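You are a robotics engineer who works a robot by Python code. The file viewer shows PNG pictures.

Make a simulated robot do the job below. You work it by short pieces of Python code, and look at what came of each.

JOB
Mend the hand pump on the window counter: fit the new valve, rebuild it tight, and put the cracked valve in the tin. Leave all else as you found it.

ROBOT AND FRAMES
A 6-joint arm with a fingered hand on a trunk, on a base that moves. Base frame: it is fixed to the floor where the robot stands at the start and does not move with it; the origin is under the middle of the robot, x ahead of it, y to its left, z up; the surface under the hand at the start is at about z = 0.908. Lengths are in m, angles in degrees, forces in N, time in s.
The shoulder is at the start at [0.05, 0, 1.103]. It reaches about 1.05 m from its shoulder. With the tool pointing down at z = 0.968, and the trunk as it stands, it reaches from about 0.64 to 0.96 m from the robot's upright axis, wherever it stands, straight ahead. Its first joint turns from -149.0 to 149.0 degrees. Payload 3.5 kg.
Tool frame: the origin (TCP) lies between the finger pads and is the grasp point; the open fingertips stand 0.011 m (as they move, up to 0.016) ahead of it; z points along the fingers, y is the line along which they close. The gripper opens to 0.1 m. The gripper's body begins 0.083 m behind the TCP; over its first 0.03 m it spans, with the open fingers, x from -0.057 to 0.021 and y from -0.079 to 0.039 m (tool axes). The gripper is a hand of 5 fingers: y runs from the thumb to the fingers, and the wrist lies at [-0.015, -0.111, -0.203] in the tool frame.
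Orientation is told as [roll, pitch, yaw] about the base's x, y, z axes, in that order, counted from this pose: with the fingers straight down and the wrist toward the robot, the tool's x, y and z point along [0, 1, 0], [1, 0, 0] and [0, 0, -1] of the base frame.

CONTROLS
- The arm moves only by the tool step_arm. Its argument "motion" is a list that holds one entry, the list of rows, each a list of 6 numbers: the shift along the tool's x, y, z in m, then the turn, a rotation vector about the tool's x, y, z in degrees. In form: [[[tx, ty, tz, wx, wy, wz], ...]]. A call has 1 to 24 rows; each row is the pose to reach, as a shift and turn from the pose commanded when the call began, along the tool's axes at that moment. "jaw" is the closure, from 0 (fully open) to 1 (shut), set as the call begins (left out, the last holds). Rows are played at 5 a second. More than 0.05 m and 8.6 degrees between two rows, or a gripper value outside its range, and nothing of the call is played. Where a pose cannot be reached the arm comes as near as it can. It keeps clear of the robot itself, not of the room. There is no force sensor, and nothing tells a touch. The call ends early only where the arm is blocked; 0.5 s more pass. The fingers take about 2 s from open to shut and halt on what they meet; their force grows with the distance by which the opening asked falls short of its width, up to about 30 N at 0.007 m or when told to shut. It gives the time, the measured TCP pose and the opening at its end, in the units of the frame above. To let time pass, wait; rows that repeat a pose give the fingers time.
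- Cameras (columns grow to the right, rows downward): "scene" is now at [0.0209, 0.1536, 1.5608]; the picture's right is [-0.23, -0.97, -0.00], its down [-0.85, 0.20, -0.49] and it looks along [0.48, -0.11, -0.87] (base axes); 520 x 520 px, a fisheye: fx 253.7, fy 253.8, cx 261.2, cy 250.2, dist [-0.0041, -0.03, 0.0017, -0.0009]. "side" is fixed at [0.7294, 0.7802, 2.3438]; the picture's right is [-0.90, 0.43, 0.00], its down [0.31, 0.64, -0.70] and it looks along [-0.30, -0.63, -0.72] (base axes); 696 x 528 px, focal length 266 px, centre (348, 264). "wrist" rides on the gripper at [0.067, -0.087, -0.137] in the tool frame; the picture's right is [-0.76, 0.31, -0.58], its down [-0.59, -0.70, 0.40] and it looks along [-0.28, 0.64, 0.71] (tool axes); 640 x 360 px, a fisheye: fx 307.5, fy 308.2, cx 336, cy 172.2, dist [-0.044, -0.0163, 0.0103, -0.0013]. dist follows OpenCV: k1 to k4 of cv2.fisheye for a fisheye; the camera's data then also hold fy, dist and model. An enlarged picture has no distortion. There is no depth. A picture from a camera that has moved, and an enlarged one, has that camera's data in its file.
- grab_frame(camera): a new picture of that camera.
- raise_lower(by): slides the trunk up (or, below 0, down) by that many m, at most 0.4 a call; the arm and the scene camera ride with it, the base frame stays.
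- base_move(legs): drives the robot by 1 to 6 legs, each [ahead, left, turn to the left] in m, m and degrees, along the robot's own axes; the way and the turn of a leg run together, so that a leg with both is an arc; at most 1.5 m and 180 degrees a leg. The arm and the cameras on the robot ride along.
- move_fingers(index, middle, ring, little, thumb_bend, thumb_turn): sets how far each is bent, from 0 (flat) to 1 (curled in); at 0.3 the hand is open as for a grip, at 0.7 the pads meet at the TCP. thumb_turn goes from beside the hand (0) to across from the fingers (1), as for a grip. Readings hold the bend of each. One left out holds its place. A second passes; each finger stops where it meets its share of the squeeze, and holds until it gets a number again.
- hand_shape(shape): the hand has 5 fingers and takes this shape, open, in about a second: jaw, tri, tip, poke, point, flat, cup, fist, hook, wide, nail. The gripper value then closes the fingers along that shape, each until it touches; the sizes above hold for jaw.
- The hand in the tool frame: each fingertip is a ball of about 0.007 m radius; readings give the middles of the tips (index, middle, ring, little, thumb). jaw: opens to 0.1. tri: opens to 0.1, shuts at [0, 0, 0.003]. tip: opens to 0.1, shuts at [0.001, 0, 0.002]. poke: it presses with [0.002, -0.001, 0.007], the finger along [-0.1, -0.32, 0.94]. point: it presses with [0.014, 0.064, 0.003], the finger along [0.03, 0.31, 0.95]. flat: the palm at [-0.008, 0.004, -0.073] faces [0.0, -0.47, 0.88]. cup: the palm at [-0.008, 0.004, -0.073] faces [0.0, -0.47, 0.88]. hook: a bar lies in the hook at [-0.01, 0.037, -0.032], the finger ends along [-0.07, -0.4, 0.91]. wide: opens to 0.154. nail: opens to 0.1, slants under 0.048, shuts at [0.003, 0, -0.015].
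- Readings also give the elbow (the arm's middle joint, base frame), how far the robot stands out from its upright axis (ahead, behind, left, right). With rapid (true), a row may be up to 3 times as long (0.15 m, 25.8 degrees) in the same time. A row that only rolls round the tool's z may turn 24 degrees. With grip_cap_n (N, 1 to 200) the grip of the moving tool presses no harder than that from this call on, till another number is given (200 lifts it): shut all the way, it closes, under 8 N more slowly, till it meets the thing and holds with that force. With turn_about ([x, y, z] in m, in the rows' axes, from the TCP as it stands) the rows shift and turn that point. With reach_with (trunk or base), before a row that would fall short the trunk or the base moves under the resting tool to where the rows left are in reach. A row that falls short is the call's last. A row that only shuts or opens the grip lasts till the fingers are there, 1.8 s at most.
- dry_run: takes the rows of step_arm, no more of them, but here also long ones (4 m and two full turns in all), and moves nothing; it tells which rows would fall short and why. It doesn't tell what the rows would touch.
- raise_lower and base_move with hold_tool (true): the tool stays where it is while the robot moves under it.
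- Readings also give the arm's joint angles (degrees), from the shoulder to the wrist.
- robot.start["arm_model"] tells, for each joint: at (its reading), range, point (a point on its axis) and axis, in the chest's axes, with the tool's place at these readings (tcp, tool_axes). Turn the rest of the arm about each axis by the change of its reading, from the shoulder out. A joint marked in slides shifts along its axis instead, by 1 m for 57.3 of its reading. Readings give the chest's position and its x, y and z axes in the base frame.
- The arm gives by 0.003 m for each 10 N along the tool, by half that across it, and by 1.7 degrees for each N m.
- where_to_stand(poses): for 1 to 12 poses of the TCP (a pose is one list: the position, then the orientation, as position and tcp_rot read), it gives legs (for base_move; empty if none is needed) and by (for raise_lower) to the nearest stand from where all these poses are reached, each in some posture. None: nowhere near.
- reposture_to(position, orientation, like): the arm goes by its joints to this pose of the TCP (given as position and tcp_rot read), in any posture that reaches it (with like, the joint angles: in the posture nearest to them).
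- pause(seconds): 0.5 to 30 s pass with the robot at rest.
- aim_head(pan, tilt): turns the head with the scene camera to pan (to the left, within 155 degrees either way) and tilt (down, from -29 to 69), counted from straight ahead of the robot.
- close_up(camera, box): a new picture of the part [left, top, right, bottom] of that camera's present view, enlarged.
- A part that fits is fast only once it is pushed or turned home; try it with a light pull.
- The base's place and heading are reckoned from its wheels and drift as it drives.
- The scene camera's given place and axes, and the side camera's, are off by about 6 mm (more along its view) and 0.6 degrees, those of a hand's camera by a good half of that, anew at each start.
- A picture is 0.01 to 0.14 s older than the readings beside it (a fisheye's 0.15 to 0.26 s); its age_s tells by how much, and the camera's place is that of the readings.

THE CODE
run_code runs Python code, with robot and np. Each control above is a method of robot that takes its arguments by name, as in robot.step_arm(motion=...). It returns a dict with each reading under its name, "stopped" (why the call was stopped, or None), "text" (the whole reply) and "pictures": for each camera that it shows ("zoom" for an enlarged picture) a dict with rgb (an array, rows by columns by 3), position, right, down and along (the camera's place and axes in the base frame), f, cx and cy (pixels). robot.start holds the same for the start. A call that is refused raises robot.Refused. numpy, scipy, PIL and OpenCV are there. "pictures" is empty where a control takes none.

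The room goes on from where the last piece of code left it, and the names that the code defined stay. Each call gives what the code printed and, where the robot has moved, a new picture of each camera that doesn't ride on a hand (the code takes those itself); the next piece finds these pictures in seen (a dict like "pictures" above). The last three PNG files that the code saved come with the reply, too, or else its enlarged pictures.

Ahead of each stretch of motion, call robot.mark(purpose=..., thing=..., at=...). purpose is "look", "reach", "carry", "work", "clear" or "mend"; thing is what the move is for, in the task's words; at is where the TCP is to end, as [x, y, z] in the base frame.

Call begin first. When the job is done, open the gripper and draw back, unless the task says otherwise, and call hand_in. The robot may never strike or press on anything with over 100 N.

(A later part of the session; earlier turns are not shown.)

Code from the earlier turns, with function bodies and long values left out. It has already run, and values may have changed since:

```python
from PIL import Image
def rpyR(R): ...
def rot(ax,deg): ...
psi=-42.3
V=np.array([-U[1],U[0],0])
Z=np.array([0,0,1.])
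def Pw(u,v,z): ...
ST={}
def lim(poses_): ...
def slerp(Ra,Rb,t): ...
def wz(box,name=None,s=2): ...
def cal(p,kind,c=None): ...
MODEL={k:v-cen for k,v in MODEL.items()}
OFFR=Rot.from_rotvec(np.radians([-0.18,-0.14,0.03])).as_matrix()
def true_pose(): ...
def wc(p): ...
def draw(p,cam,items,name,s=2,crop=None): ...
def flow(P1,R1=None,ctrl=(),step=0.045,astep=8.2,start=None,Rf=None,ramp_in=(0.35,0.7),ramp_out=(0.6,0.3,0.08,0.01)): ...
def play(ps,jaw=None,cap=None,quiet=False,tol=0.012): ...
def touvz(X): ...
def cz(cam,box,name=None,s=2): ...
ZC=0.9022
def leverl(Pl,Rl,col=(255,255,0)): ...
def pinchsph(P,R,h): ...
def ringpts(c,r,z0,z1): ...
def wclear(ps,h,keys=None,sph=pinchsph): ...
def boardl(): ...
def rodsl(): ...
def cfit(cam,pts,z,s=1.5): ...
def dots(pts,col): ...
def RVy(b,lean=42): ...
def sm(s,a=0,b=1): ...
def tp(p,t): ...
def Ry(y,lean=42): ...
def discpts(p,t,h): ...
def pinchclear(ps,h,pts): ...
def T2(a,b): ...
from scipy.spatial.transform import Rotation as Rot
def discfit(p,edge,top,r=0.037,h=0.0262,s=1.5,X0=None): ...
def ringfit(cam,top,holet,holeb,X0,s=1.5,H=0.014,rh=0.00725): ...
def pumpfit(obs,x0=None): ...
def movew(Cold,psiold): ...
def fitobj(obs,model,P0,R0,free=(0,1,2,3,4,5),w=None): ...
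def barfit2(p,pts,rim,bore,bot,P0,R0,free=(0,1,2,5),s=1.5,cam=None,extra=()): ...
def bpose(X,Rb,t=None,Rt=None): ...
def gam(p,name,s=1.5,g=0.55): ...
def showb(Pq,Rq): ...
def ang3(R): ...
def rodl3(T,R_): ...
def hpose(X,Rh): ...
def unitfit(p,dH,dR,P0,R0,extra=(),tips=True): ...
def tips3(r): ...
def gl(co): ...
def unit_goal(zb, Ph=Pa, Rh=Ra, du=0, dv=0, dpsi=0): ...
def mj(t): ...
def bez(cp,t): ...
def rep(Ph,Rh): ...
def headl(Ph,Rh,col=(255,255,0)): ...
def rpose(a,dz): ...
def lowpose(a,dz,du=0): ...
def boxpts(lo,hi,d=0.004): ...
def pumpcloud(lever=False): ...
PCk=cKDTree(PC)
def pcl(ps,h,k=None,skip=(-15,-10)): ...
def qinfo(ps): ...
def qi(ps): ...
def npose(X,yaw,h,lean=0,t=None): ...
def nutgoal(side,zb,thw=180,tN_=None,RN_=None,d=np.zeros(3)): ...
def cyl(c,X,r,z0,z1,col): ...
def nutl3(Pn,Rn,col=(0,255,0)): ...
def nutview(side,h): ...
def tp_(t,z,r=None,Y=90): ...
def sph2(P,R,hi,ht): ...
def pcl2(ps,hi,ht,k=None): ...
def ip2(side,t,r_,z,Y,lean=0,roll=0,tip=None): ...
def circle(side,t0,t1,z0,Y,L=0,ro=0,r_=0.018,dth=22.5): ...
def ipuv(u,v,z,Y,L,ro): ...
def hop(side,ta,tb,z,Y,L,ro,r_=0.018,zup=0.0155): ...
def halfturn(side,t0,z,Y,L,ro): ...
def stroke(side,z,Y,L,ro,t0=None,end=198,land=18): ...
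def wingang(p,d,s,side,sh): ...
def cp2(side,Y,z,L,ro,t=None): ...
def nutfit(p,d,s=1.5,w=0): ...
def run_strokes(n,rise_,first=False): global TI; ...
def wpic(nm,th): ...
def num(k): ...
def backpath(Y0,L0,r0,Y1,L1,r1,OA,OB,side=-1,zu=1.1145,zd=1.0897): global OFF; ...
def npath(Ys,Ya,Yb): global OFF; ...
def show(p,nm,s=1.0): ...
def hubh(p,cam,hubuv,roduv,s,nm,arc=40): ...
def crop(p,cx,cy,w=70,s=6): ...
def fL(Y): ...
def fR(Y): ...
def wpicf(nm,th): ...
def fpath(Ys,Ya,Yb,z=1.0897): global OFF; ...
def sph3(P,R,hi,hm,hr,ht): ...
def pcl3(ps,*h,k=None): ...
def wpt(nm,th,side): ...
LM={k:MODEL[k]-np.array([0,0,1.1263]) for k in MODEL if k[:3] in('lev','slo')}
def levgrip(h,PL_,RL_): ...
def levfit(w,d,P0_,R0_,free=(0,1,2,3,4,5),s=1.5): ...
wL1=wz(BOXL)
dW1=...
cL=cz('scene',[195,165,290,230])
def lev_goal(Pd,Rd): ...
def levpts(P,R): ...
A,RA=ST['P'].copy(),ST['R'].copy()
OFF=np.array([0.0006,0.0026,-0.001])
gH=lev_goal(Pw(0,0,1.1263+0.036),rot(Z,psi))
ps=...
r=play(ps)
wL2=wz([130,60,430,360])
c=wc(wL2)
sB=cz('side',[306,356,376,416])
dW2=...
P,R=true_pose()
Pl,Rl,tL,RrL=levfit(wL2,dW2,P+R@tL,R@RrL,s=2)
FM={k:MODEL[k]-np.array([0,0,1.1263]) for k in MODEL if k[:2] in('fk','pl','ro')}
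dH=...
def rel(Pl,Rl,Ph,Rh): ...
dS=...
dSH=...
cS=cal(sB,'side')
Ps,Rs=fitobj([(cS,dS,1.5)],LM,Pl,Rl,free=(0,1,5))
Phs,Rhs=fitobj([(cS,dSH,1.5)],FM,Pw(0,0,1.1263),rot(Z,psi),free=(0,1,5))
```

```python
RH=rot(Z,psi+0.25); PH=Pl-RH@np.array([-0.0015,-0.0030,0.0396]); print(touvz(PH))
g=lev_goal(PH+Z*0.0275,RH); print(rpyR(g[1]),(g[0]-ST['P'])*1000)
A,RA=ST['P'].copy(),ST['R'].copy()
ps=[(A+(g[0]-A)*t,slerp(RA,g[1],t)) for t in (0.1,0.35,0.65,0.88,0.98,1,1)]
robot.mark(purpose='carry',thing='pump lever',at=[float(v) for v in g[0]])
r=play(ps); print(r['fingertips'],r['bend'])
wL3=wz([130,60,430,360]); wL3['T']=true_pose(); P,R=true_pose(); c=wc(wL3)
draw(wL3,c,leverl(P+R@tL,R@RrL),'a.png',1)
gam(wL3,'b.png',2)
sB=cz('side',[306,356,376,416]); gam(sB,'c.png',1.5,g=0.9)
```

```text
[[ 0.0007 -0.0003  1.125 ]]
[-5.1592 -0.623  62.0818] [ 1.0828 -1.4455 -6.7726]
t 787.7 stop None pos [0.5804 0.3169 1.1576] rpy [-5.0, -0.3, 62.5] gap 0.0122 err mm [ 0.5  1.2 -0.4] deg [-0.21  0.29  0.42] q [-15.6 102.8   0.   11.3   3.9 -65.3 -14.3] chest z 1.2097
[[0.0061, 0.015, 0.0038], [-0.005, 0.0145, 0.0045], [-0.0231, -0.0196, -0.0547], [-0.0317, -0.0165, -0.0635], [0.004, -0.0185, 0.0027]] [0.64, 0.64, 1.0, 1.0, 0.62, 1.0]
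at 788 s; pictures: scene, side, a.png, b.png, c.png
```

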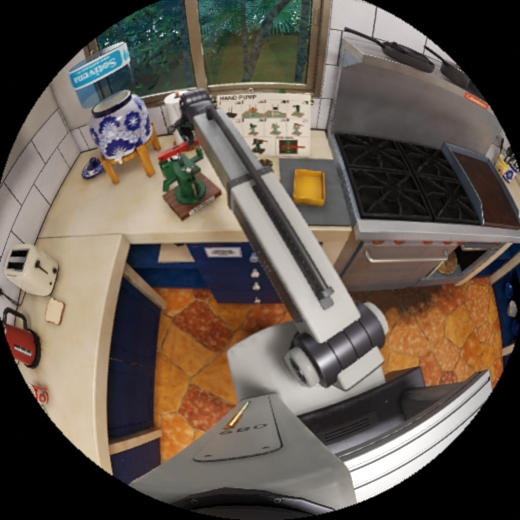

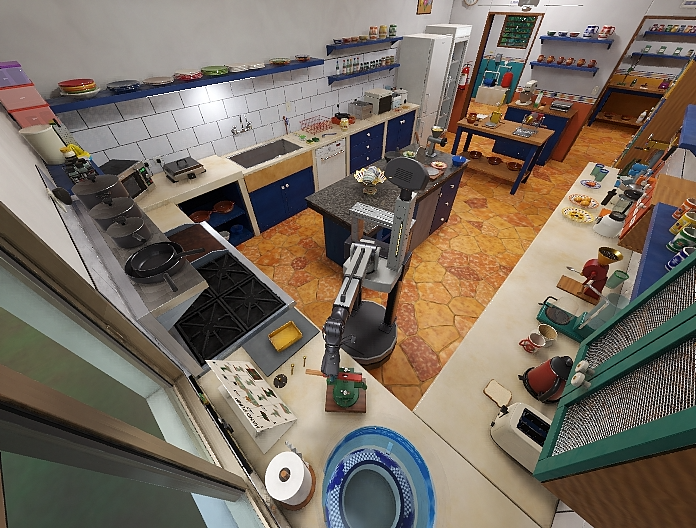

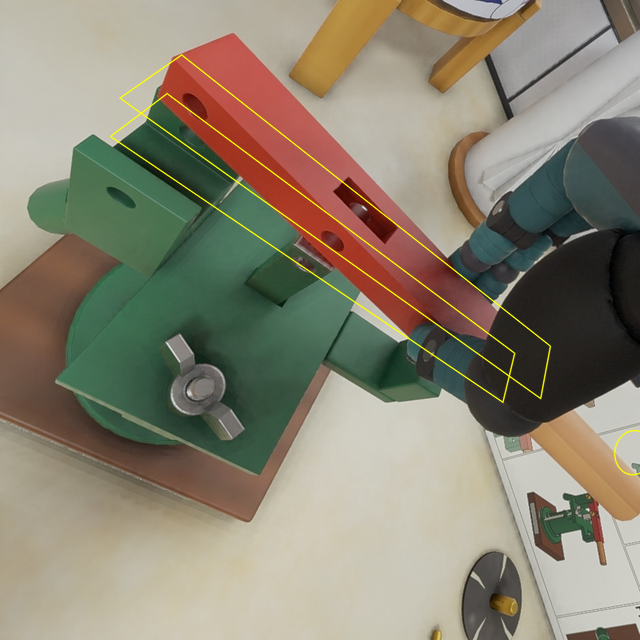

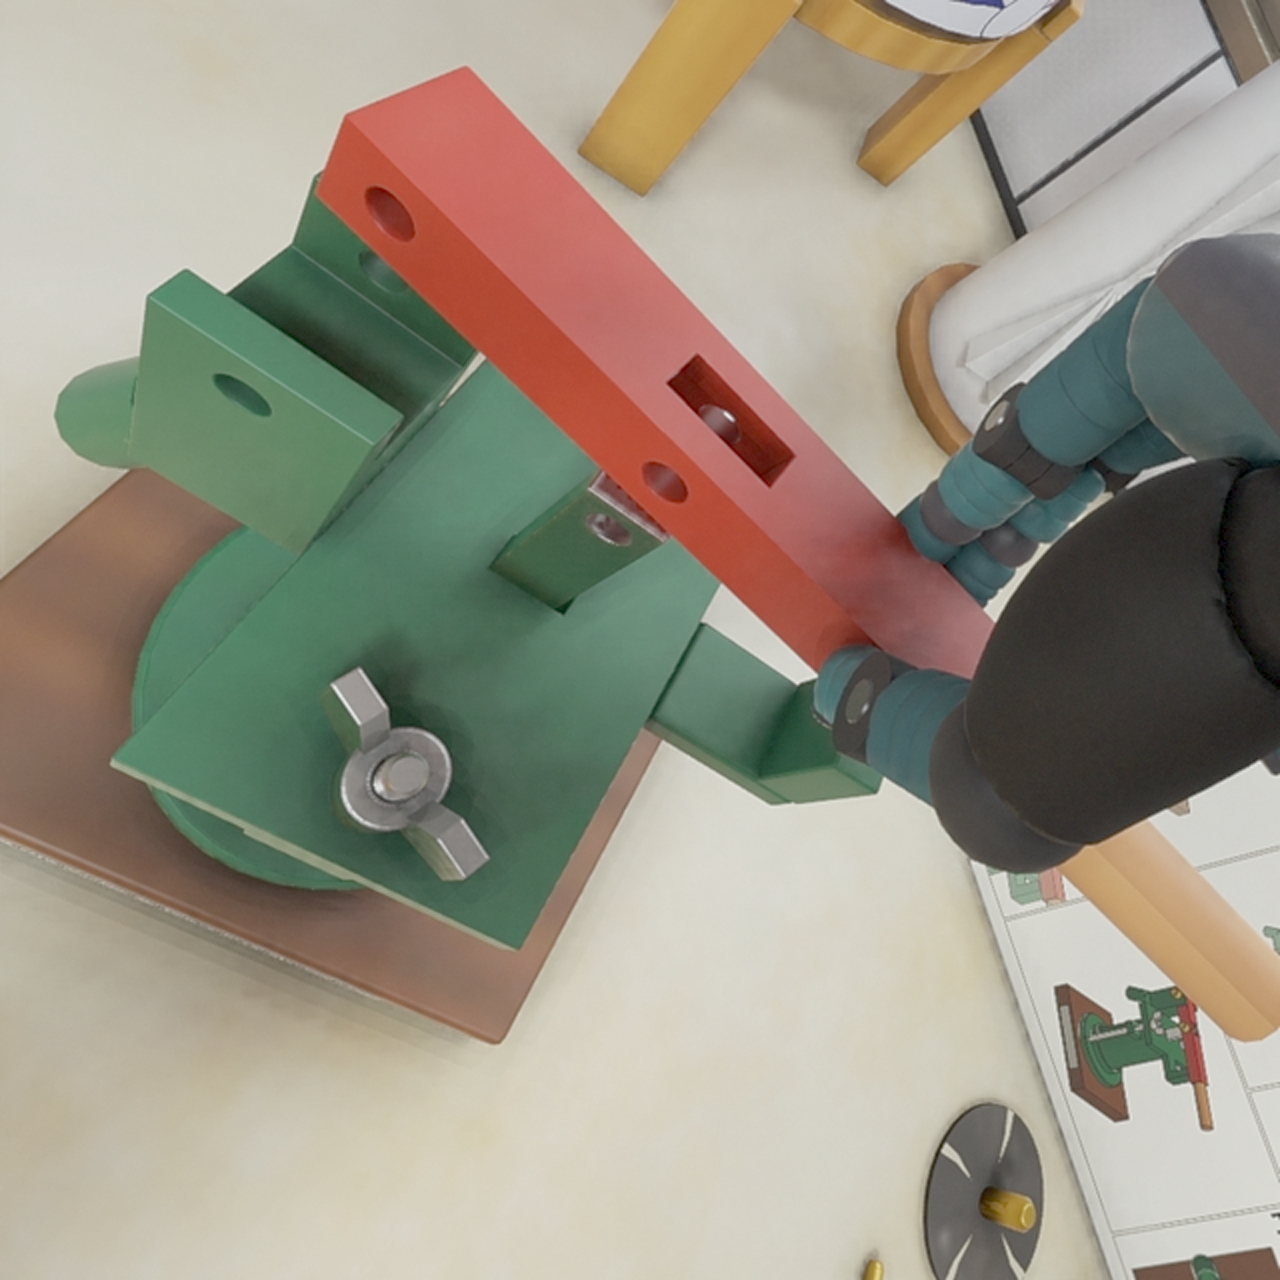

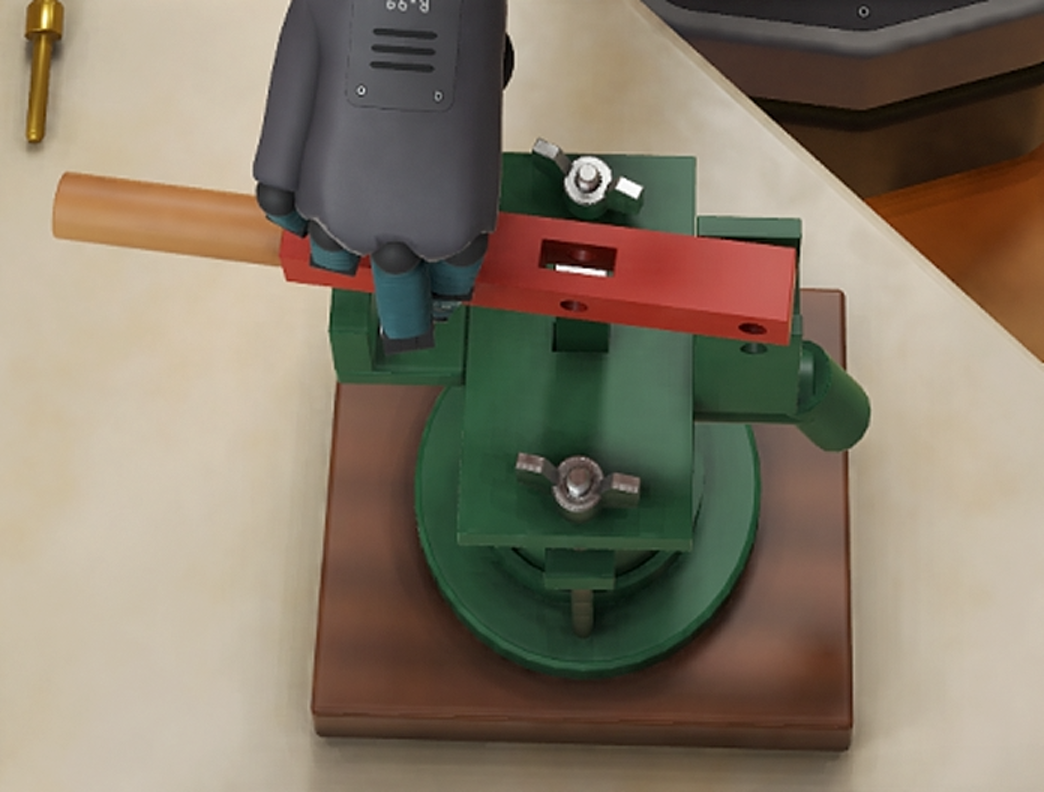

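```python
dW3={'lev_pf':(467,66),'lev_pn':(346,115),'levb_pn':(317,193),'slot_pf':(697,354),'slot_pn':(667,385),'slot_hf':(796,454),'slot_hn':(770,488),'lh_pn':(389,213),'lh_rn':(665,482)}
P,R=true_pose()
Pl,Rl,tL,RrL=levfit(wL3,dW3,P+R@tL,R@RrL,s=2)
dH={'fk_pn':(147,296),'fk_pni':(186,268),'fk_hn':(375,445),'fk_hni':(403,413),'pl_pn':(111,764),'pl_hn':(520,947),'fh_n':(243,394)}
for free in ((0,1,2,5),(0,1,2,3,4,5)):
    Ph,Rh=fitobj([(wc(wL3),dH,2)],FM,Pw(0,0,1.1263),rot(Z,psi),free=free); print((touvz(Ph)[0]*1000).round(1),Rot.from_matrix(rot(Z,psi).T@Rh).as_rotvec(degrees=True).round(2)); rel(Pl,Rl,Ph,Rh)
dS={'lev_pn':(797,248),'lev_pf':(792,305),'levb_pf':(789,343),'slot_hn':(542,239),'slot_pn':(617,247),'slot_hf':(538,267),'slot_pf':(613,277),'lh_pf':(752,328),'lh_rf':(572,305),'levb_hf':(287,281)}
Ps,Rs=fitobj([(cS,dS,1.5)],LM,Pl,Rl,free=(0,1,5)); rel(Ps,Rs,Phs,Rhs)
print([np.round(Rl.T@(P+R@t-Pl)*1000,1) for t in wL3['tips'][[0,1,4]]])
print(ST['r']['text'])
```

```text
rms 0.81 max 1.9
lever in tool mm [52.2  5.6  0.5] rot(u,v,z) deg [-1.78  5.33 -8.27] world [0.5373 0.3475 1.1517]
rms 1.49 max 4.2
[  -0.1   -0.  1126.3] [0.   0.   0.26]
lever rel head: pivot [ 1.7 18.7 25.4] slot [ 0.8  8.7 25.4] stop [-0.3 -4.9 25.5] rot [-0.86  0.02 -9.58]
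rms 1.38 max 4.5
[  -0.2    0.3 1125.7] [-0.35  0.36  0.57]
lever rel head: pivot [ 1.7 18.6 25.6] slot [ 0.8  8.3 26. ] stop [-0.4 -5.8 26.5] rot [-0.48 -0.3  -9.9 ]
rms 3.53 max 14.3
lever rel head: pivot [-0.  10.6 25.3] slot [-0.3  4.9 25.4] stop [-0.7 -3.  25.5] rot [-0.86 -0.01 -5.5 ]
[array([44.4, 16. ,  1.3]), array([55.4, 17.1,  1.6]), array([ 51.2, -16.9,   1.8])]
clock: 787.7
position: [0.5804, 0.3169, 1.1576]
tcp_rot: [-5.0, -0.3, 62.5]
finger_gap: 0.0122
shape: tri
bend: [0.64, 0.64, 1.0, 1.0, 0.62, 1.0]
fingertips: [[0.0061, 0.015, 0.0038], [-0.005, 0.0145, 0.0045], [-0.0231, -0.0196, -0.0547], [-0.0317, -0.0165, -0.0635], [0.004, -0.0185, 0.0027]]
joint angles: [-15.6, 102.8, 0.0, 11.3, 3.9, -65.3, -14.3]
elbow: [0.4648, 0.1407, 1.3379]
joints allow a turn about the tool's z of: [120.0, -50.0]
trunk travel left (down, up): [-0.705, 0.005]
robot x, y, heading: [0.0606, -0.3202, 34.8]
stands out: [0.836, 0.349, 0.31, 0.31]
chest position: [0.063, -0.3189, 1.2097]
chest axes: [[0.8218, 0.5698, 0.0], [-0.5698, 0.8218, -0.0012], [-0.0007, 0.001, 1.0]]
head pan, tilt: [-13.5, 60.6]
at 788 s; pictures: none, as the robot has not moved
```

```python
ims=[]
for i in range(4):
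    p=robot.close_up(camera='side',box=[306,362,376,392]); print(p.get('clock'),p.get('fingertips'))
    ims.append(Image.fromarray(np.asarray(p['pictures']['zoom']['rgb'])))
W_,H_=ims[0].size; im=Image.new('RGB',(W_,H_*4))
for i,a in enumerate(ims): im.paste(a,(0,H_*i))
im.save('a.png')
wL3=wz([130,60,430,360]); wL3['T']=true_pose(); gam(wL3,'b.png',2); print(wL3['tips'])
```

```text
None None
None None
None None
None None
[[ 0.0061  0.015   0.0038]
 [-0.005   0.0145  0.0045]
 [-0.0231 -0.0196 -0.0547]
 [-0.0317 -0.0165 -0.0635]
 [ 0.004  -0.0185  0.0027]]
at 788 s; pictures: b.png
```

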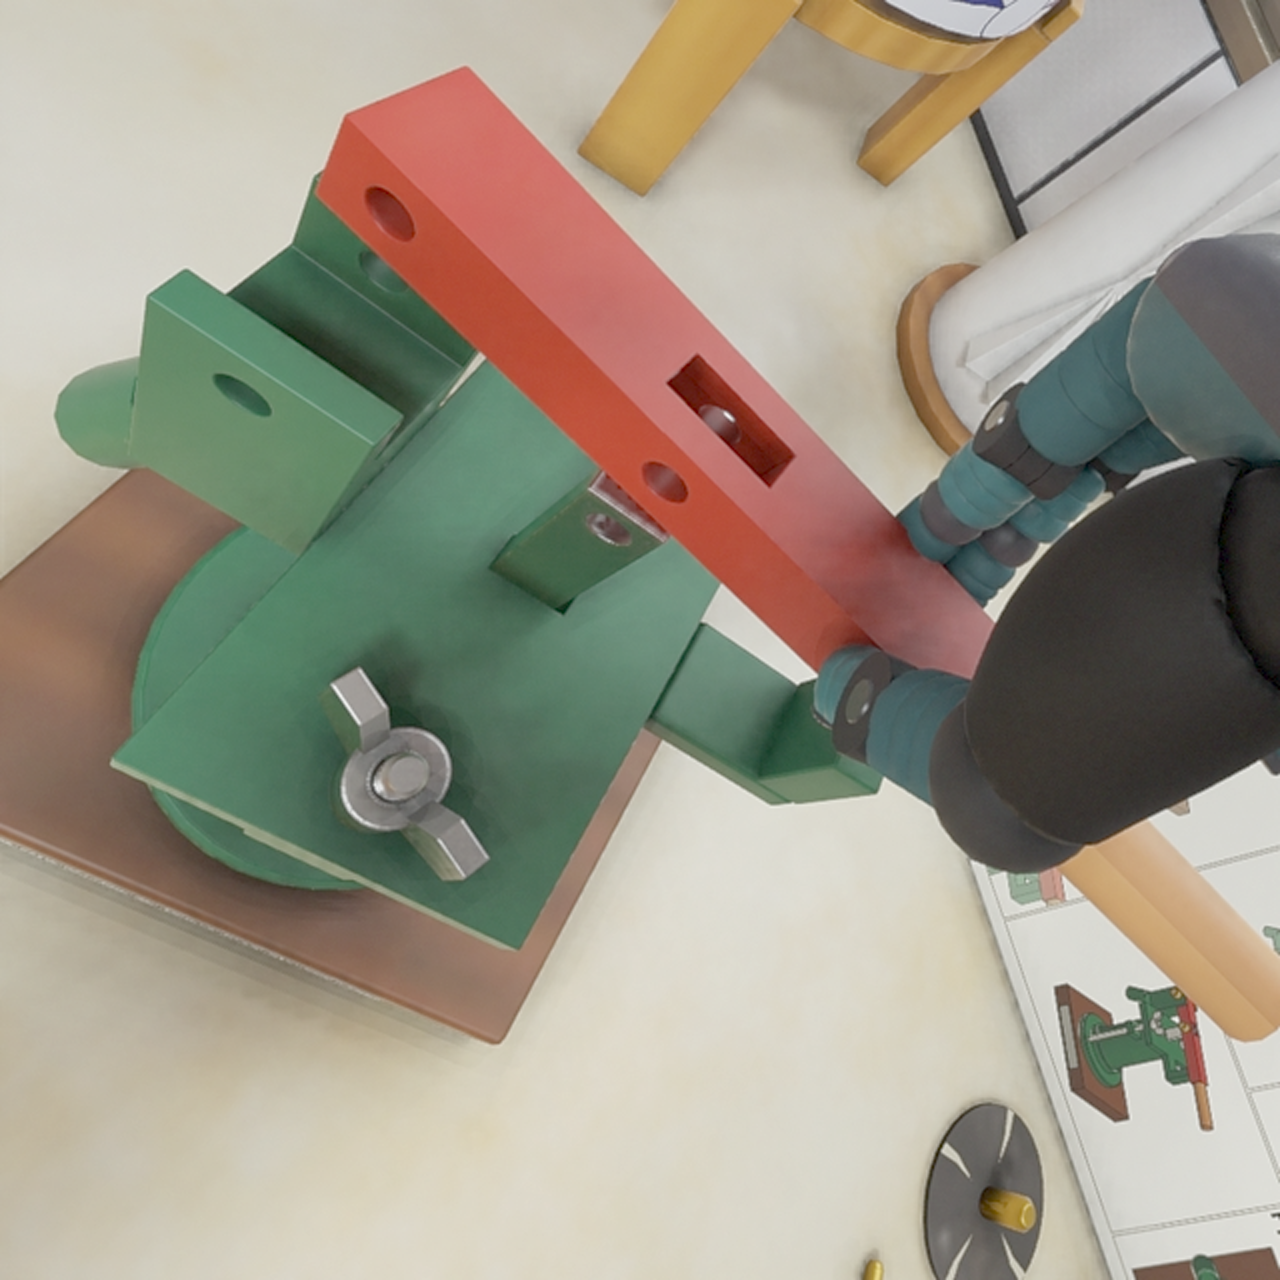

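```python
FL=np.diag([-1,1,-1.])
def inhand(t,rv): return np.array(t)/1000,FL@Rot.from_rotvec(rv,degrees=True).as_matrix()
tL,RrL=inhand((52,0.8,0.3),(-1,5.35,-3.3))
PH=Pw(0.0,0.0,1.1260); RH=rot(Z,psi+0.25)
g=lev_goal(PH+Z*0.0195,RH@rot([0,1,0],6)); print(rpyR(g[1]),(g[0]-ST['P'])*1000)
gm_=lev_goal(PH+Z*0.025,RH@rot([0,1,0],5))
A,RA=ST['P'].copy(),ST['R'].copy()
ps=[(A+(gm_[0]-A)*t,slerp(RA,gm_[1],t)) for t in (0.2,0.6,0.92)]+[(gm_[0]+(g[0]-gm_[0])*t,slerp(gm_[1],g[1],t)) for t in (0.15,0.45,0.75,0.95,1,1)]
robot.mark(purpose='carry',thing='pump lever',at=[float(v) for v in g[0]])
r=play(ps); print(r['fingertips'],r['bend'])
wL4=wz([130,60,430,360]); wL4['T']=true_pose(); P,R=true_pose(); c=wc(wL4)
gam(wL4,'b.png',2)
sB=cz('side',[306,356,376,416]); gam(sB,'c.png',1.5,g=0.9)
```

```text
[ 0.8149 -1.2981 66.5514] [ -0.4286   0.4548 -11.7646]
t 789.6 stop None pos [0.5801 0.3174 1.1468] rpy [1.2, -1.1, 67.0] gap 0.0126 err mm [0.6 1.3 0.6] deg [-0.03  0.43  0.46] q [-13.  101.6   0.   11.6  14.  -65.9 -20.5] chest z 1.2097
[[0.0041, 0.0144, 0.0047], [-0.0101, 0.0156, 0.0046], [-0.0231, -0.0196, -0.0547], [-0.0317, -0.0165, -0.0635], [0.0007, -0.0177, 0.0029]] [0.64, 0.64, 1.0, 1.0, 0.62, 1.0]
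at 790 s; pictures: scene, side, b.png, c.png
```

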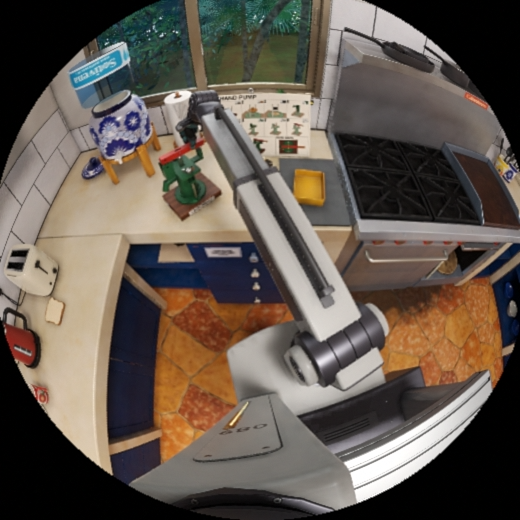

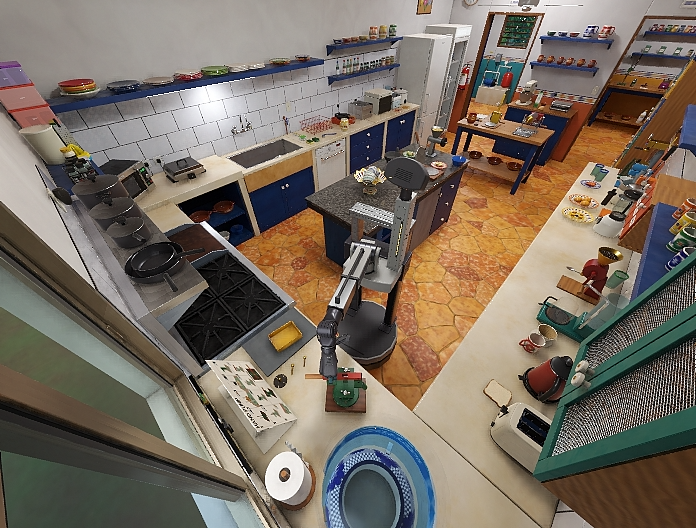

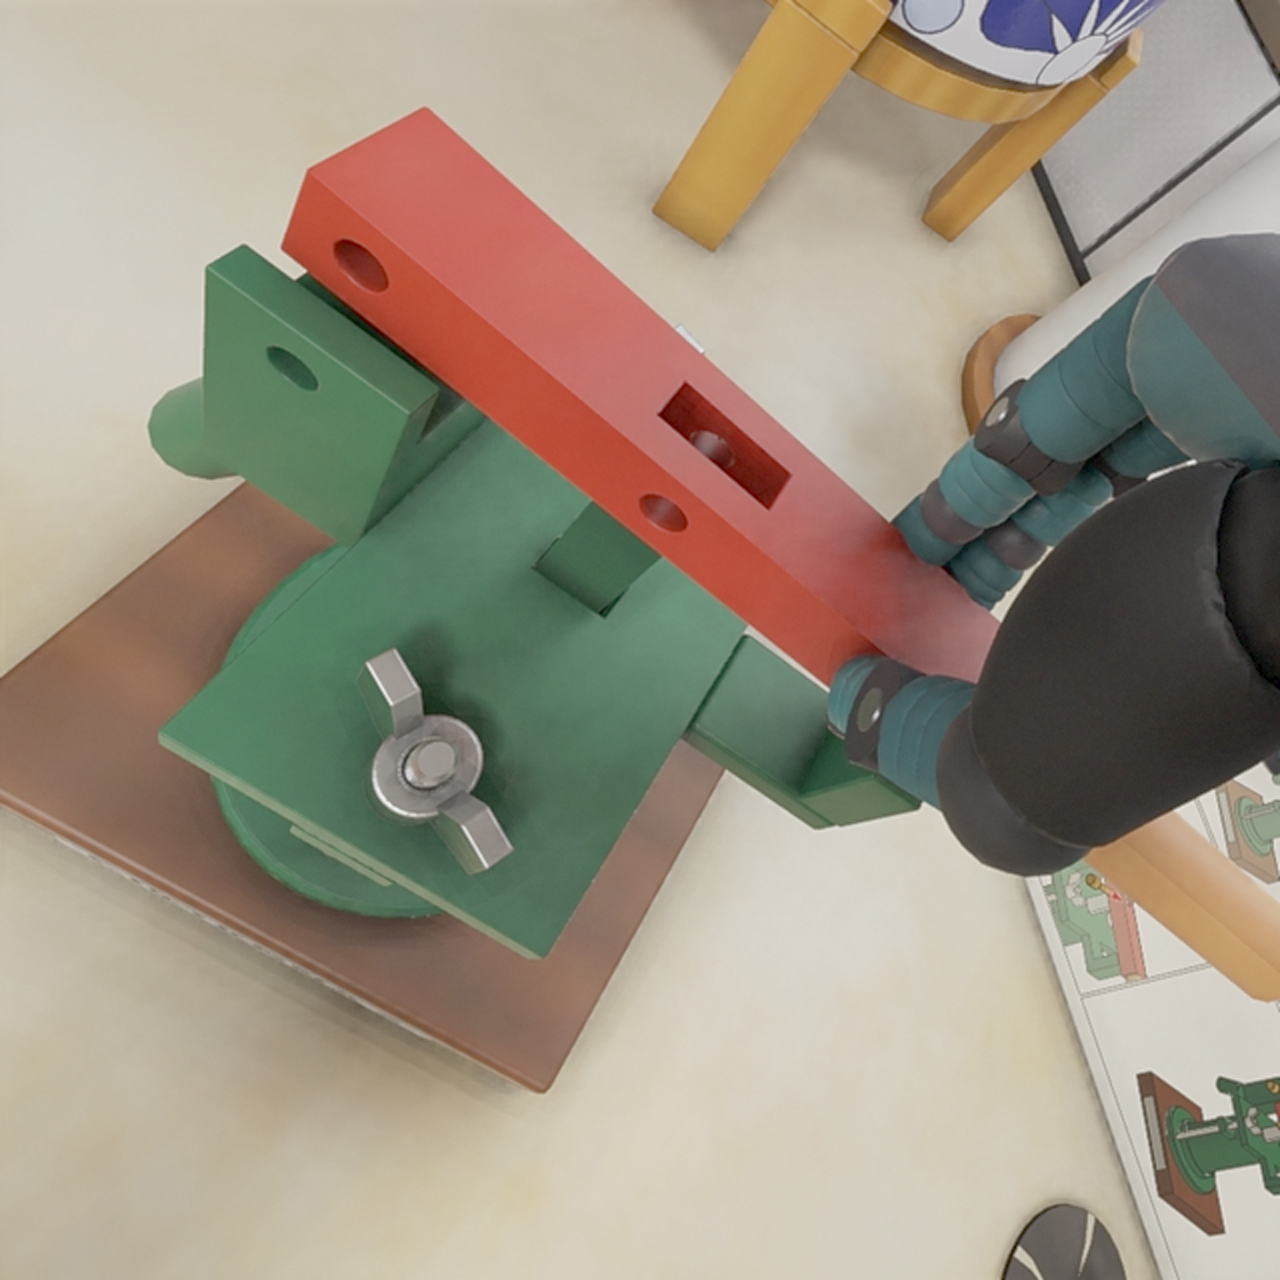

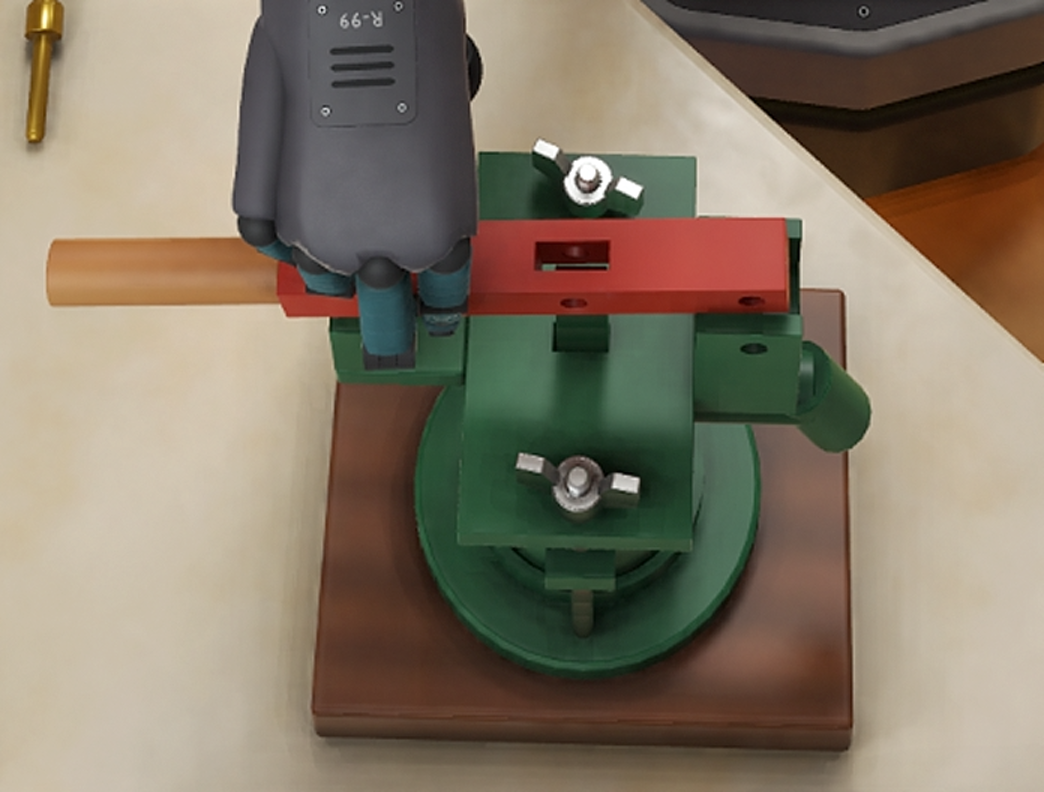

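```python
dW4={'lev_pf':(427,106),'lev_pn':(308,171),'levb_pn':(281,248),'slot_pf':(686,382),'slot_pn':(657,416),'slot_hf':(791,475),'slot_hn':(771,510),'lh_pn':(361,265),'lh_rn':(664,512)}
P,R=true_pose()
Pl,Rl,tL,RrL=levfit(wL4,dW4,P+R@tL,R@RrL,s=2)
dH={'fk_pn':(206,267),'fk_pni':(245,244),'fk_hn':(410,414),'fk_hni':(437,387),'pl_pn':(160,734),'pl_hn':(546,954),'fh_n':(292,368)}
for free in ((0,1,2,5),(0,1,2,3,4,5)):
    Ph,Rh=fitobj([(wc(wL4),dH,2)],FM,Pw(0,0,1.1263),rot(Z,psi),free=free); print((touvz(Ph)[0]*1000).round(1),Rot.from_matrix(rot(Z,psi).T@Rh).as_rotvec(degrees=True).round(2)); rel(Pl,Rl,Ph,Rh)
dS={'lev_pn':(785,218),'lev_pf':(788,289),'levb_pf':(789,312),'slot_hn':(535,241),'slot_pn':(610,240),'slot_hf':(535,270),'slot_pf':(610,270),'lh_pf':(751,301),'lh_rf':(573,302),'levb_hf':(285,315)}
Ps,Rs=fitobj([(cS,dS,1.5)],LM,Pl,Rl,free=(0,1,5)); rel(Ps,Rs,Phs,Rhs)
Ps,Rs=fitobj([(cS,dS,1.5)],LM,Pl,Rl,free=(0,1,3,4,5)); rel(Ps,Rs,Phs,Rhs)
sZ=cz('side',[338,370,354,384]); gam(sZ,'a.png',1.2,g=0.7)
cB=cz('scene',[155,135,215,185]); gam(cB,'b.png',2,g=0.8)
```

```text
rms 0.83 max 2.4
lever in tool mm [50.2  1.7  2.6] rot(u,v,z) deg [-2.85  4.52 -3.52] world [0.5347 0.3403 1.1432]
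rms 1.2 max 2.4
[  -0.1   -0.  1124.7] [0.   0.   0.04]
lever rel head: pivot [ 2.   1.1 23.8] slot [ 1.8  1.  18.5] stop [ 1.5  0.9 11.2] rot [-1.84  5.12 -0.01]
rms 1.08 max 2.6
[   0.1   -0.2 1125. ] [0.22 0.52 0.22]
lever rel head: pivot [ 1.6  1.6 23. ] slot [ 1.4  1.3 18.2] stop [ 1.2  0.9 11.6] rot [-2.06  4.6  -0.2 ]
rms 1.41 max 3.8
lever rel head: pivot [ 1.4  0.9 22.2] slot [ 1.1  0.5 16.9] stop [0.8 0.1 9.6] rot [-1.83  5.12 -0.22]
rms 0.91 max 2.3
lever rel head: pivot [ 1.5 -0.3 19.7] slot [ 1.4  0.5 16.9] stop [ 1.3  1.5 13.1] rot [-2.56  2.61  0.76]
at 790 s; pictures: a.png, b.png
```

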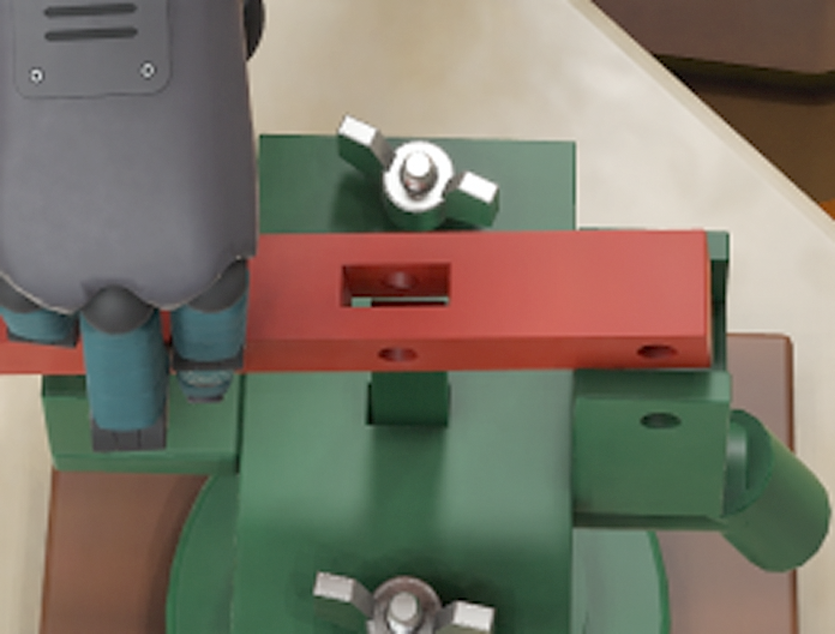

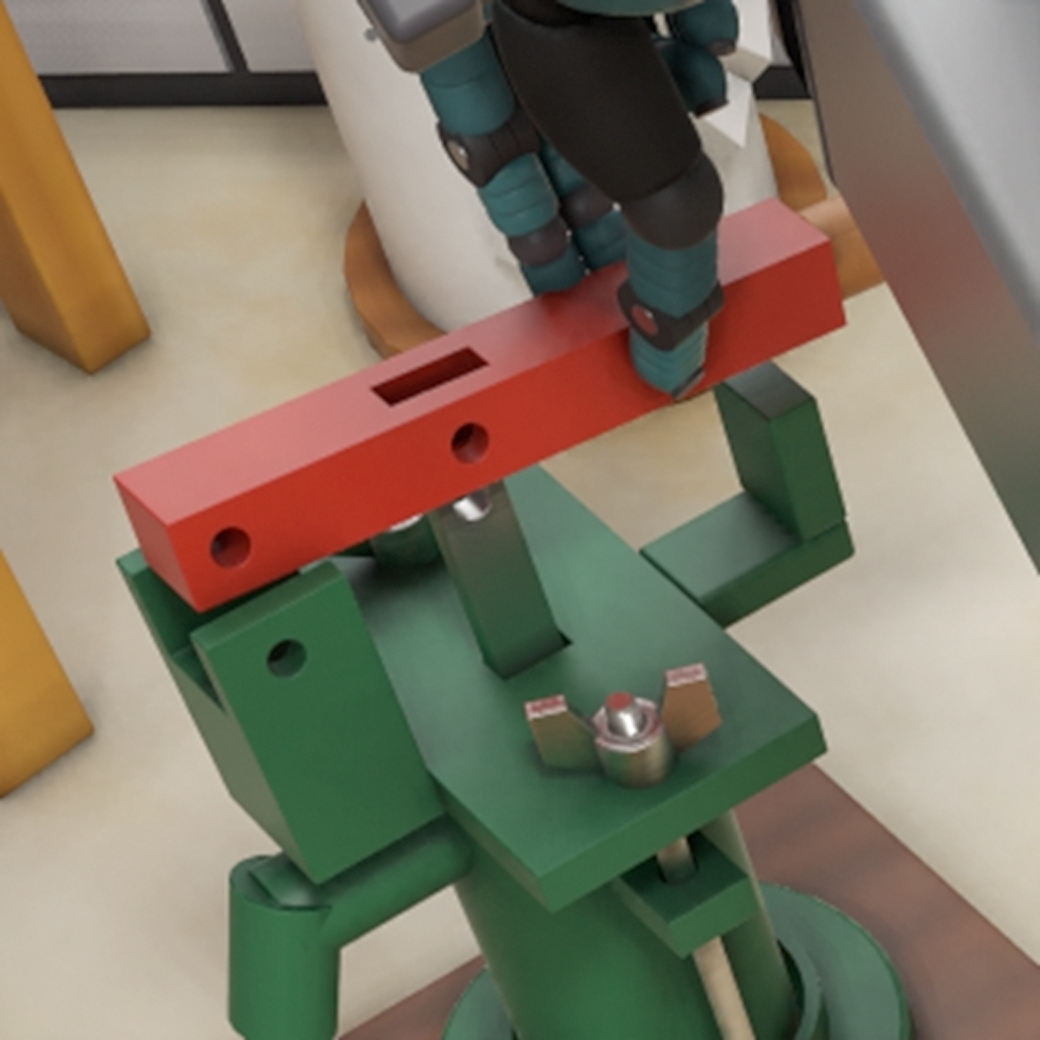

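```python
RH=rot(Z,psi+0.15); PH=Pl-RH@np.array([0.0014,0.0008,0.0183]); print(touvz(PH))
g=lev_goal(PH+Z*0.0115,RH@rot([0,1,0],3)@rot([1,0,0],-0.5)); print(rpyR(g[1]),(g[0]-ST['P'])*1000)
A,RA=ST['P'].copy(),ST['R'].copy()
ps=[(A+(g[0]-A)*t,slerp(RA,g[1],t)) for t in (0.1,0.3,0.55,0.8,0.95,1,1)]
robot.mark(purpose='carry',thing='pump lever into the fork',at=[float(v) for v in g[0]])
r=play(ps); print(r['fingertips'],r['bend'])
wL5=wz([130,60,430,360]); wL5['T']=true_pose(); P,R=true_pose(); c=wc(wL5)
gam(wL5,'b.png',2)
sB=cz('side',[306,356,376,416]); gam(sB,'c.png',1.5,g=0.9)
cB=cz('scene',[155,135,215,185]); gam(cB,'a.png',1.5,g=0.8)
```

```text
[[0.0003 0.0002 1.1249]]
[-1.3802 -2.5083 66.7199] [-1.7004 -0.0143 -4.9149]
t 792.2 stop None pos [0.5783 0.3161 1.1398] rpy [-1.0, -2.4, 66.7] gap 0.0124 err mm [ 0.5  0.  -1.5] deg [ 0.05  0.39 -0.  ] q [-13.7 101.1   0.   11.   12.  -63.4 -20.2] chest z 1.2097
[[0.0102, 0.0159, 0.0037], [-0.0086, 0.0143, 0.0046], [-0.0231, -0.0196, -0.0547], [-0.0317, -0.0165, -0.0635], [-0.0001, -0.0169, 0.0033]] [0.62, 0.63, 1.0, 1.0, 0.62, 1.0]
at 792 s; pictures: scene, side, b.png, c.png, a.png
```

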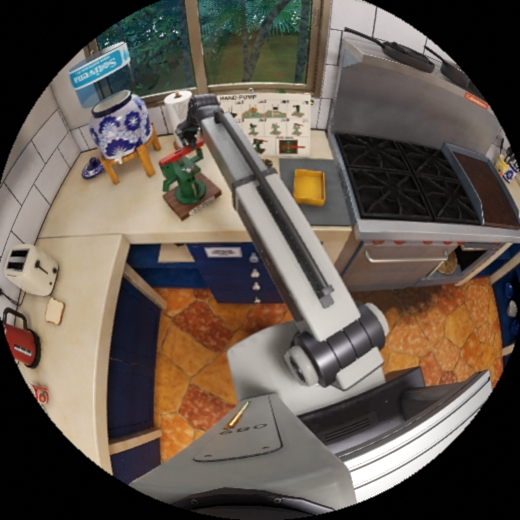

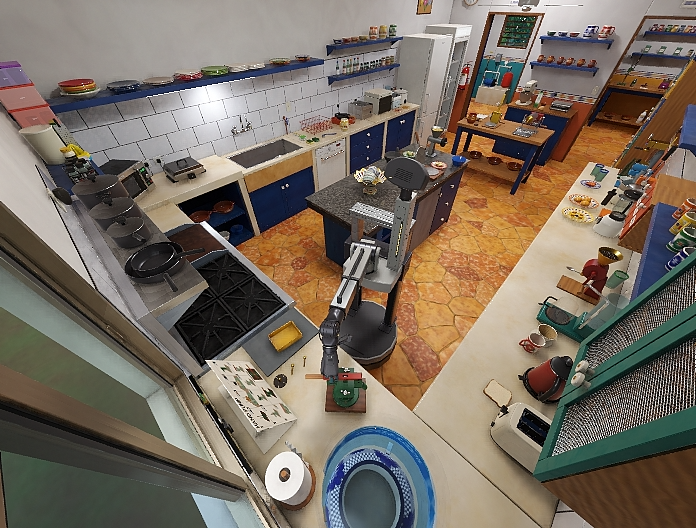

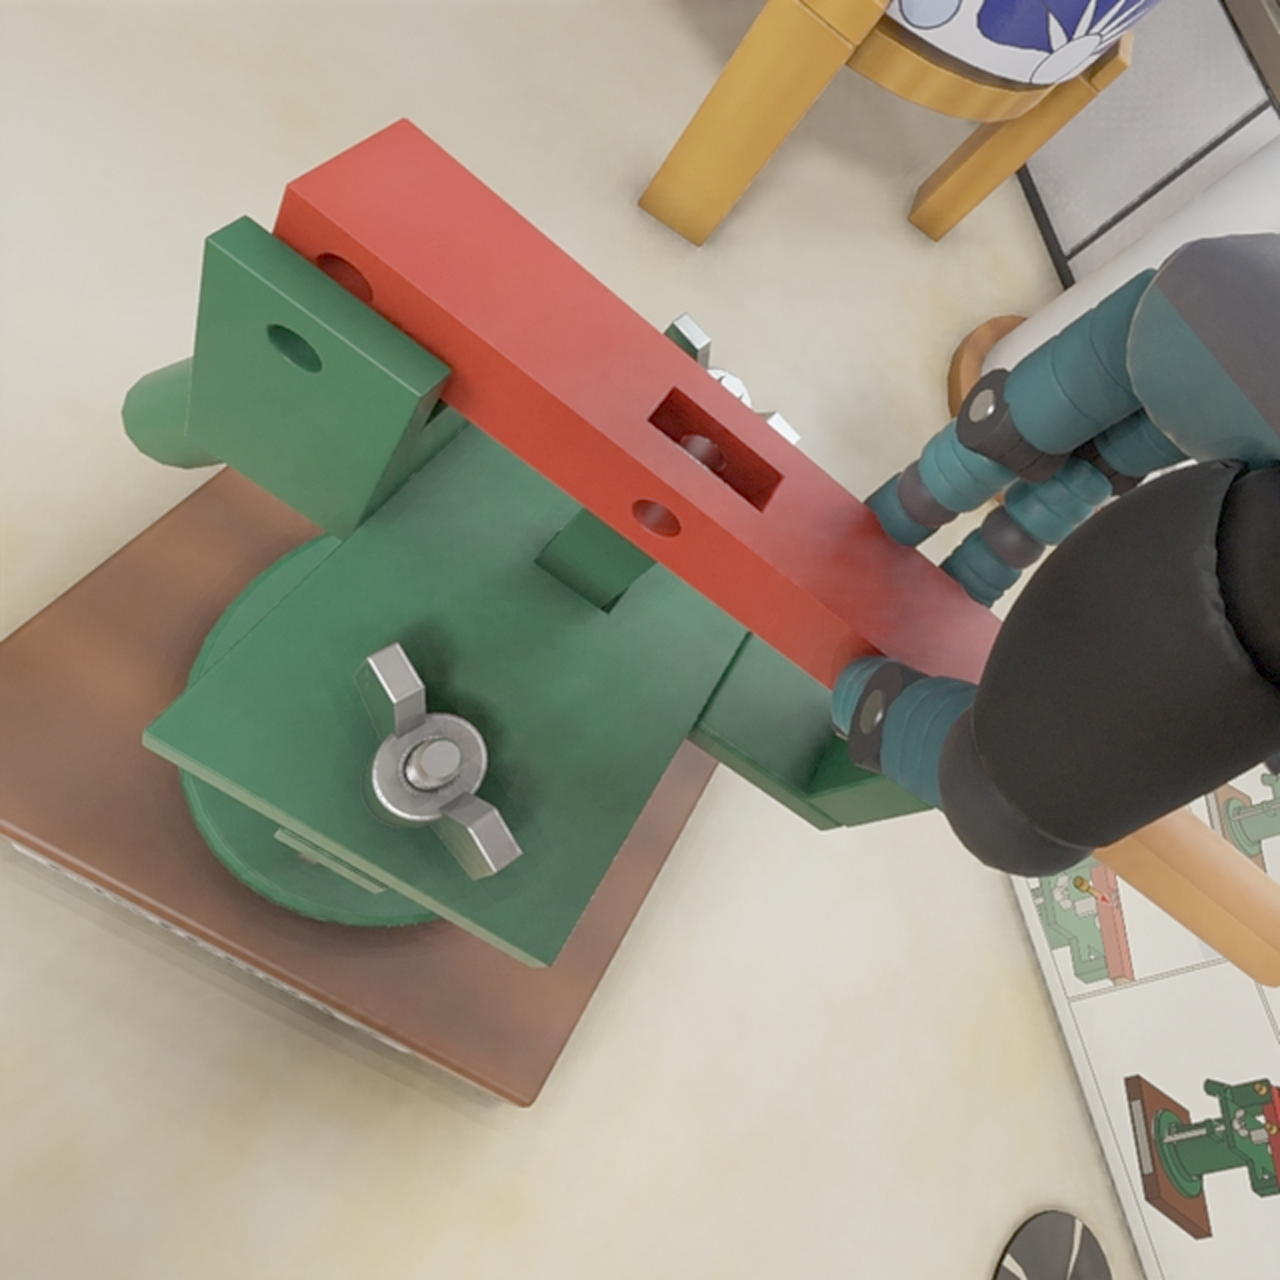

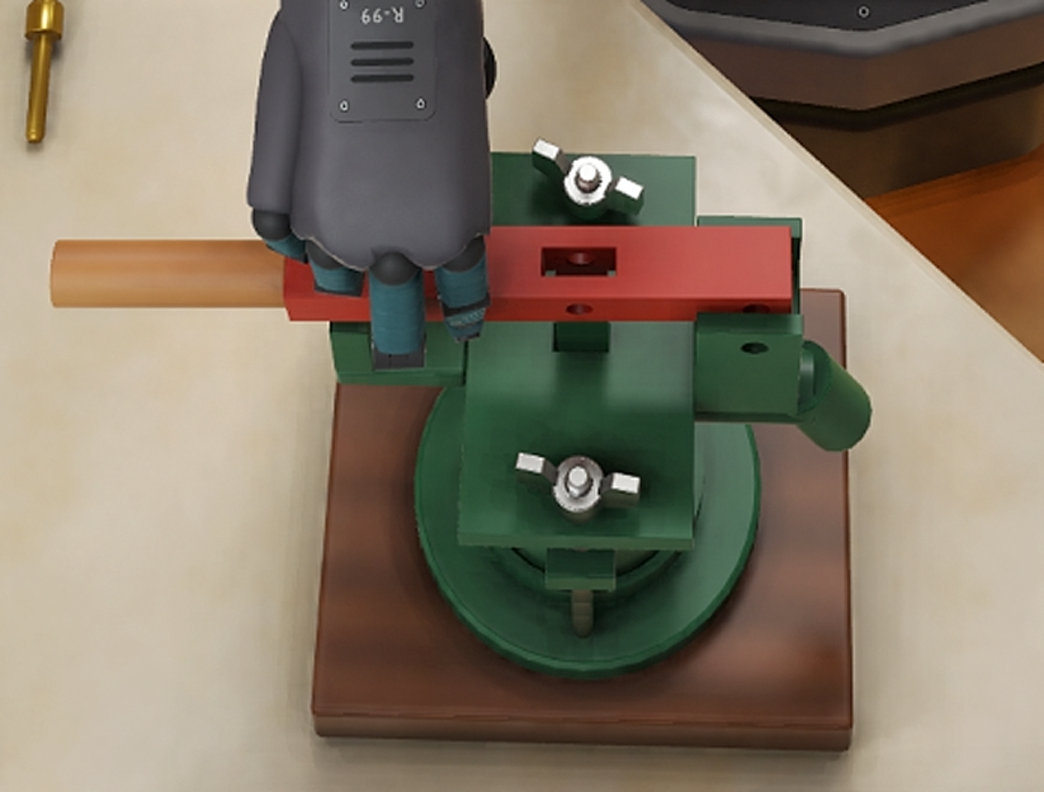

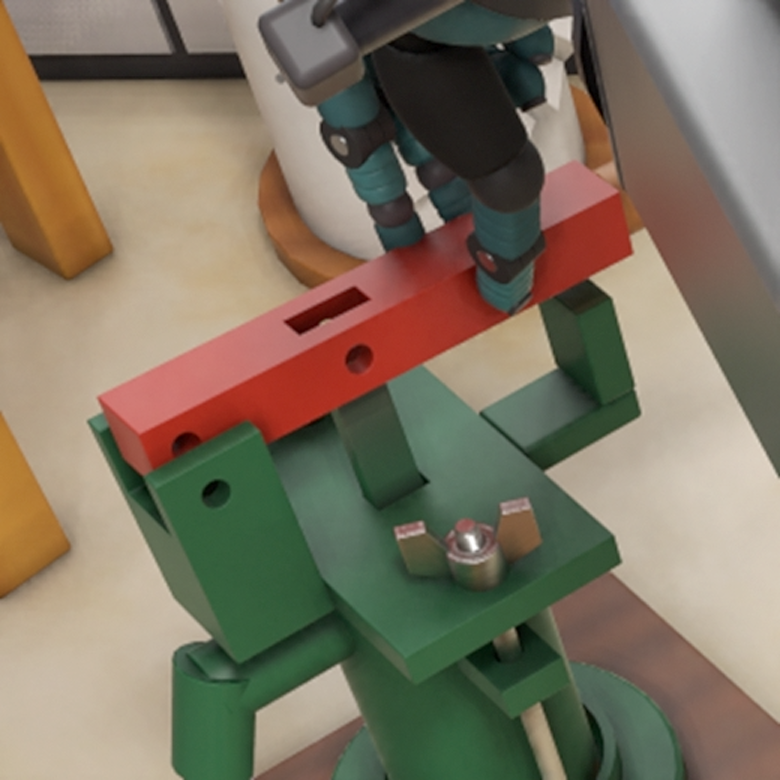

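```python
dW5={'lev_pf':(406,118),'lev_pn':(287,185),'slot_pf':(677,387),'slot_pn':(648,421),'slot_hf':(784,476),'slot_hn':(765,512),'lh_rn':(656,517)}
P,R=true_pose()
Pl,Rl,tL,RrL=levfit(wL5,dW5,P+R@tL,R@RrL,s=2)
dH={'fk_pn':(206,238),'fk_pni':(245,215),'fk_hn':(424,397),'fk_hni':(450,369),'pl_pn':(145,732),'pl_hn':(554,963),'fh_n':(294,348)}
for free in ((0,1,2,5),(0,1,2,3,4,5)):
    Ph,Rh=fitobj([(wc(wL5),dH,2)],FM,Pw(0,0,1.1263),rot(Z,psi),free=free); print((touvz(Ph)[0]*1000).round(1),Rot.from_matrix(rot(Z,psi).T@Rh).as_rotvec(degrees=True).round(2)); rel(Pl,Rl,Ph,Rh)
dS={'lev_pn':(788,227),'lev_pf':(791,297),'slot_hn':(541,247),'slot_pn':(616,247),'slot_hf':(541,276),'slot_pf':(616,276),'lh_rf':(578,309),'levb_hf':(290,319),'lev_hf':(285,292)}
Ps,Rs=fitobj([(cS,dS,1.5)],LM,Pl,Rl,free=(0,1,5)); rel(Ps,Rs,Phs,Rhs)
```

```text
rms 1.19 max 2.4
lever in tool mm [50.8  0.4  3.1] rot(u,v,z) deg [-3.58  3.16 -2.33] world [0.532  0.3392 1.1358]
rms 1.67 max 3.7
[  -0.4   -1.5 1125.9] [0.   0.   1.06]
lever rel head: pivot [ 0.3  0.2 11.6] slot [0.2 0.4 9.9] stop [0.2 0.8 7.6] rot [-1.19  1.6   0.25]
rms 1.5 max 2.7
[  -0.1   -2.  1126.7] [0.7  0.12 0.87]
lever rel head: pivot [-0.   0.6 10.6] slot [-0.  1.  9.] stop [-0.1  1.6  6.9] rot [-1.9   1.49  0.43]
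rms 1.06 max 2.7
lever rel head: pivot [-0.1 -0.7 11.2] slot [-0.1 -0.3  9.5] stop [-0.2  0.3  7.2] rot [-1.19  1.6   0.4 ]
at 792 s; pictures: none, as the robot has not moved
```

```python
RH=rot(Z,psi+0.7); PH=Pl-RH@np.array([0.0,0.0002,0.0095]); print(touvz(PH))
g=lev_goal(PH-Z*0.0002,RH@rot([1,0,0],-0.5)); print(rpyR(g[1]),(g[0]-ST['P'])*1000)
A,RA=ST['P'].copy(),ST['R'].copy()
ps=[(A+(g[0]-A)*t,slerp(RA,g[1],t)) for t in (0.1,0.3,0.55,0.8,0.95,1,1)]
robot.mark(purpose='carry',thing='pump lever into the fork',at=[float(v) for v in g[0]])
r=play(ps); print(r['fingertips'],r['bend'])
wL6=wz([130,60,430,360]); wL6['T']=true_pose(); P,R=true_pose(); c=wc(wL6)
gam(wL6,'b.png',2)
sB=cz('side',[306,356,376,416]); gam(sB,'c.png',1.5,g=0.9)
cB=cz('scene',[155,135,215,185]); gam(cB,'a.png',1.5,g=0.8)
```

```text
[[-0.0002 -0.0013  1.1263]]
[-3.0105 -3.1234 66.1925] [-0.4656 -0.657  -8.267 ]
t 793.7 stop None pos [0.5767 0.3169 1.1323] rpy [-3.0, -2.7, 66.5] gap 0.0125 err mm [-0.6  1.5 -0.7] deg [-0.38  0.18  0.31] q [-14.3 100.5   0.   10.7  10.1 -61.8 -20.1] chest z 1.2097
[[0.0058, 0.0155, 0.0039], [-0.0086, 0.0143, 0.0046], [-0.0231, -0.0196, -0.0547], [-0.0317, -0.0165, -0.0635], [-0.0007, -0.0172, 0.0033]] [0.63, 0.63, 1.0, 1.0, 0.65, 1.0]
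at 794 s; pictures: scene, side, b.png, c.png, a.png
```

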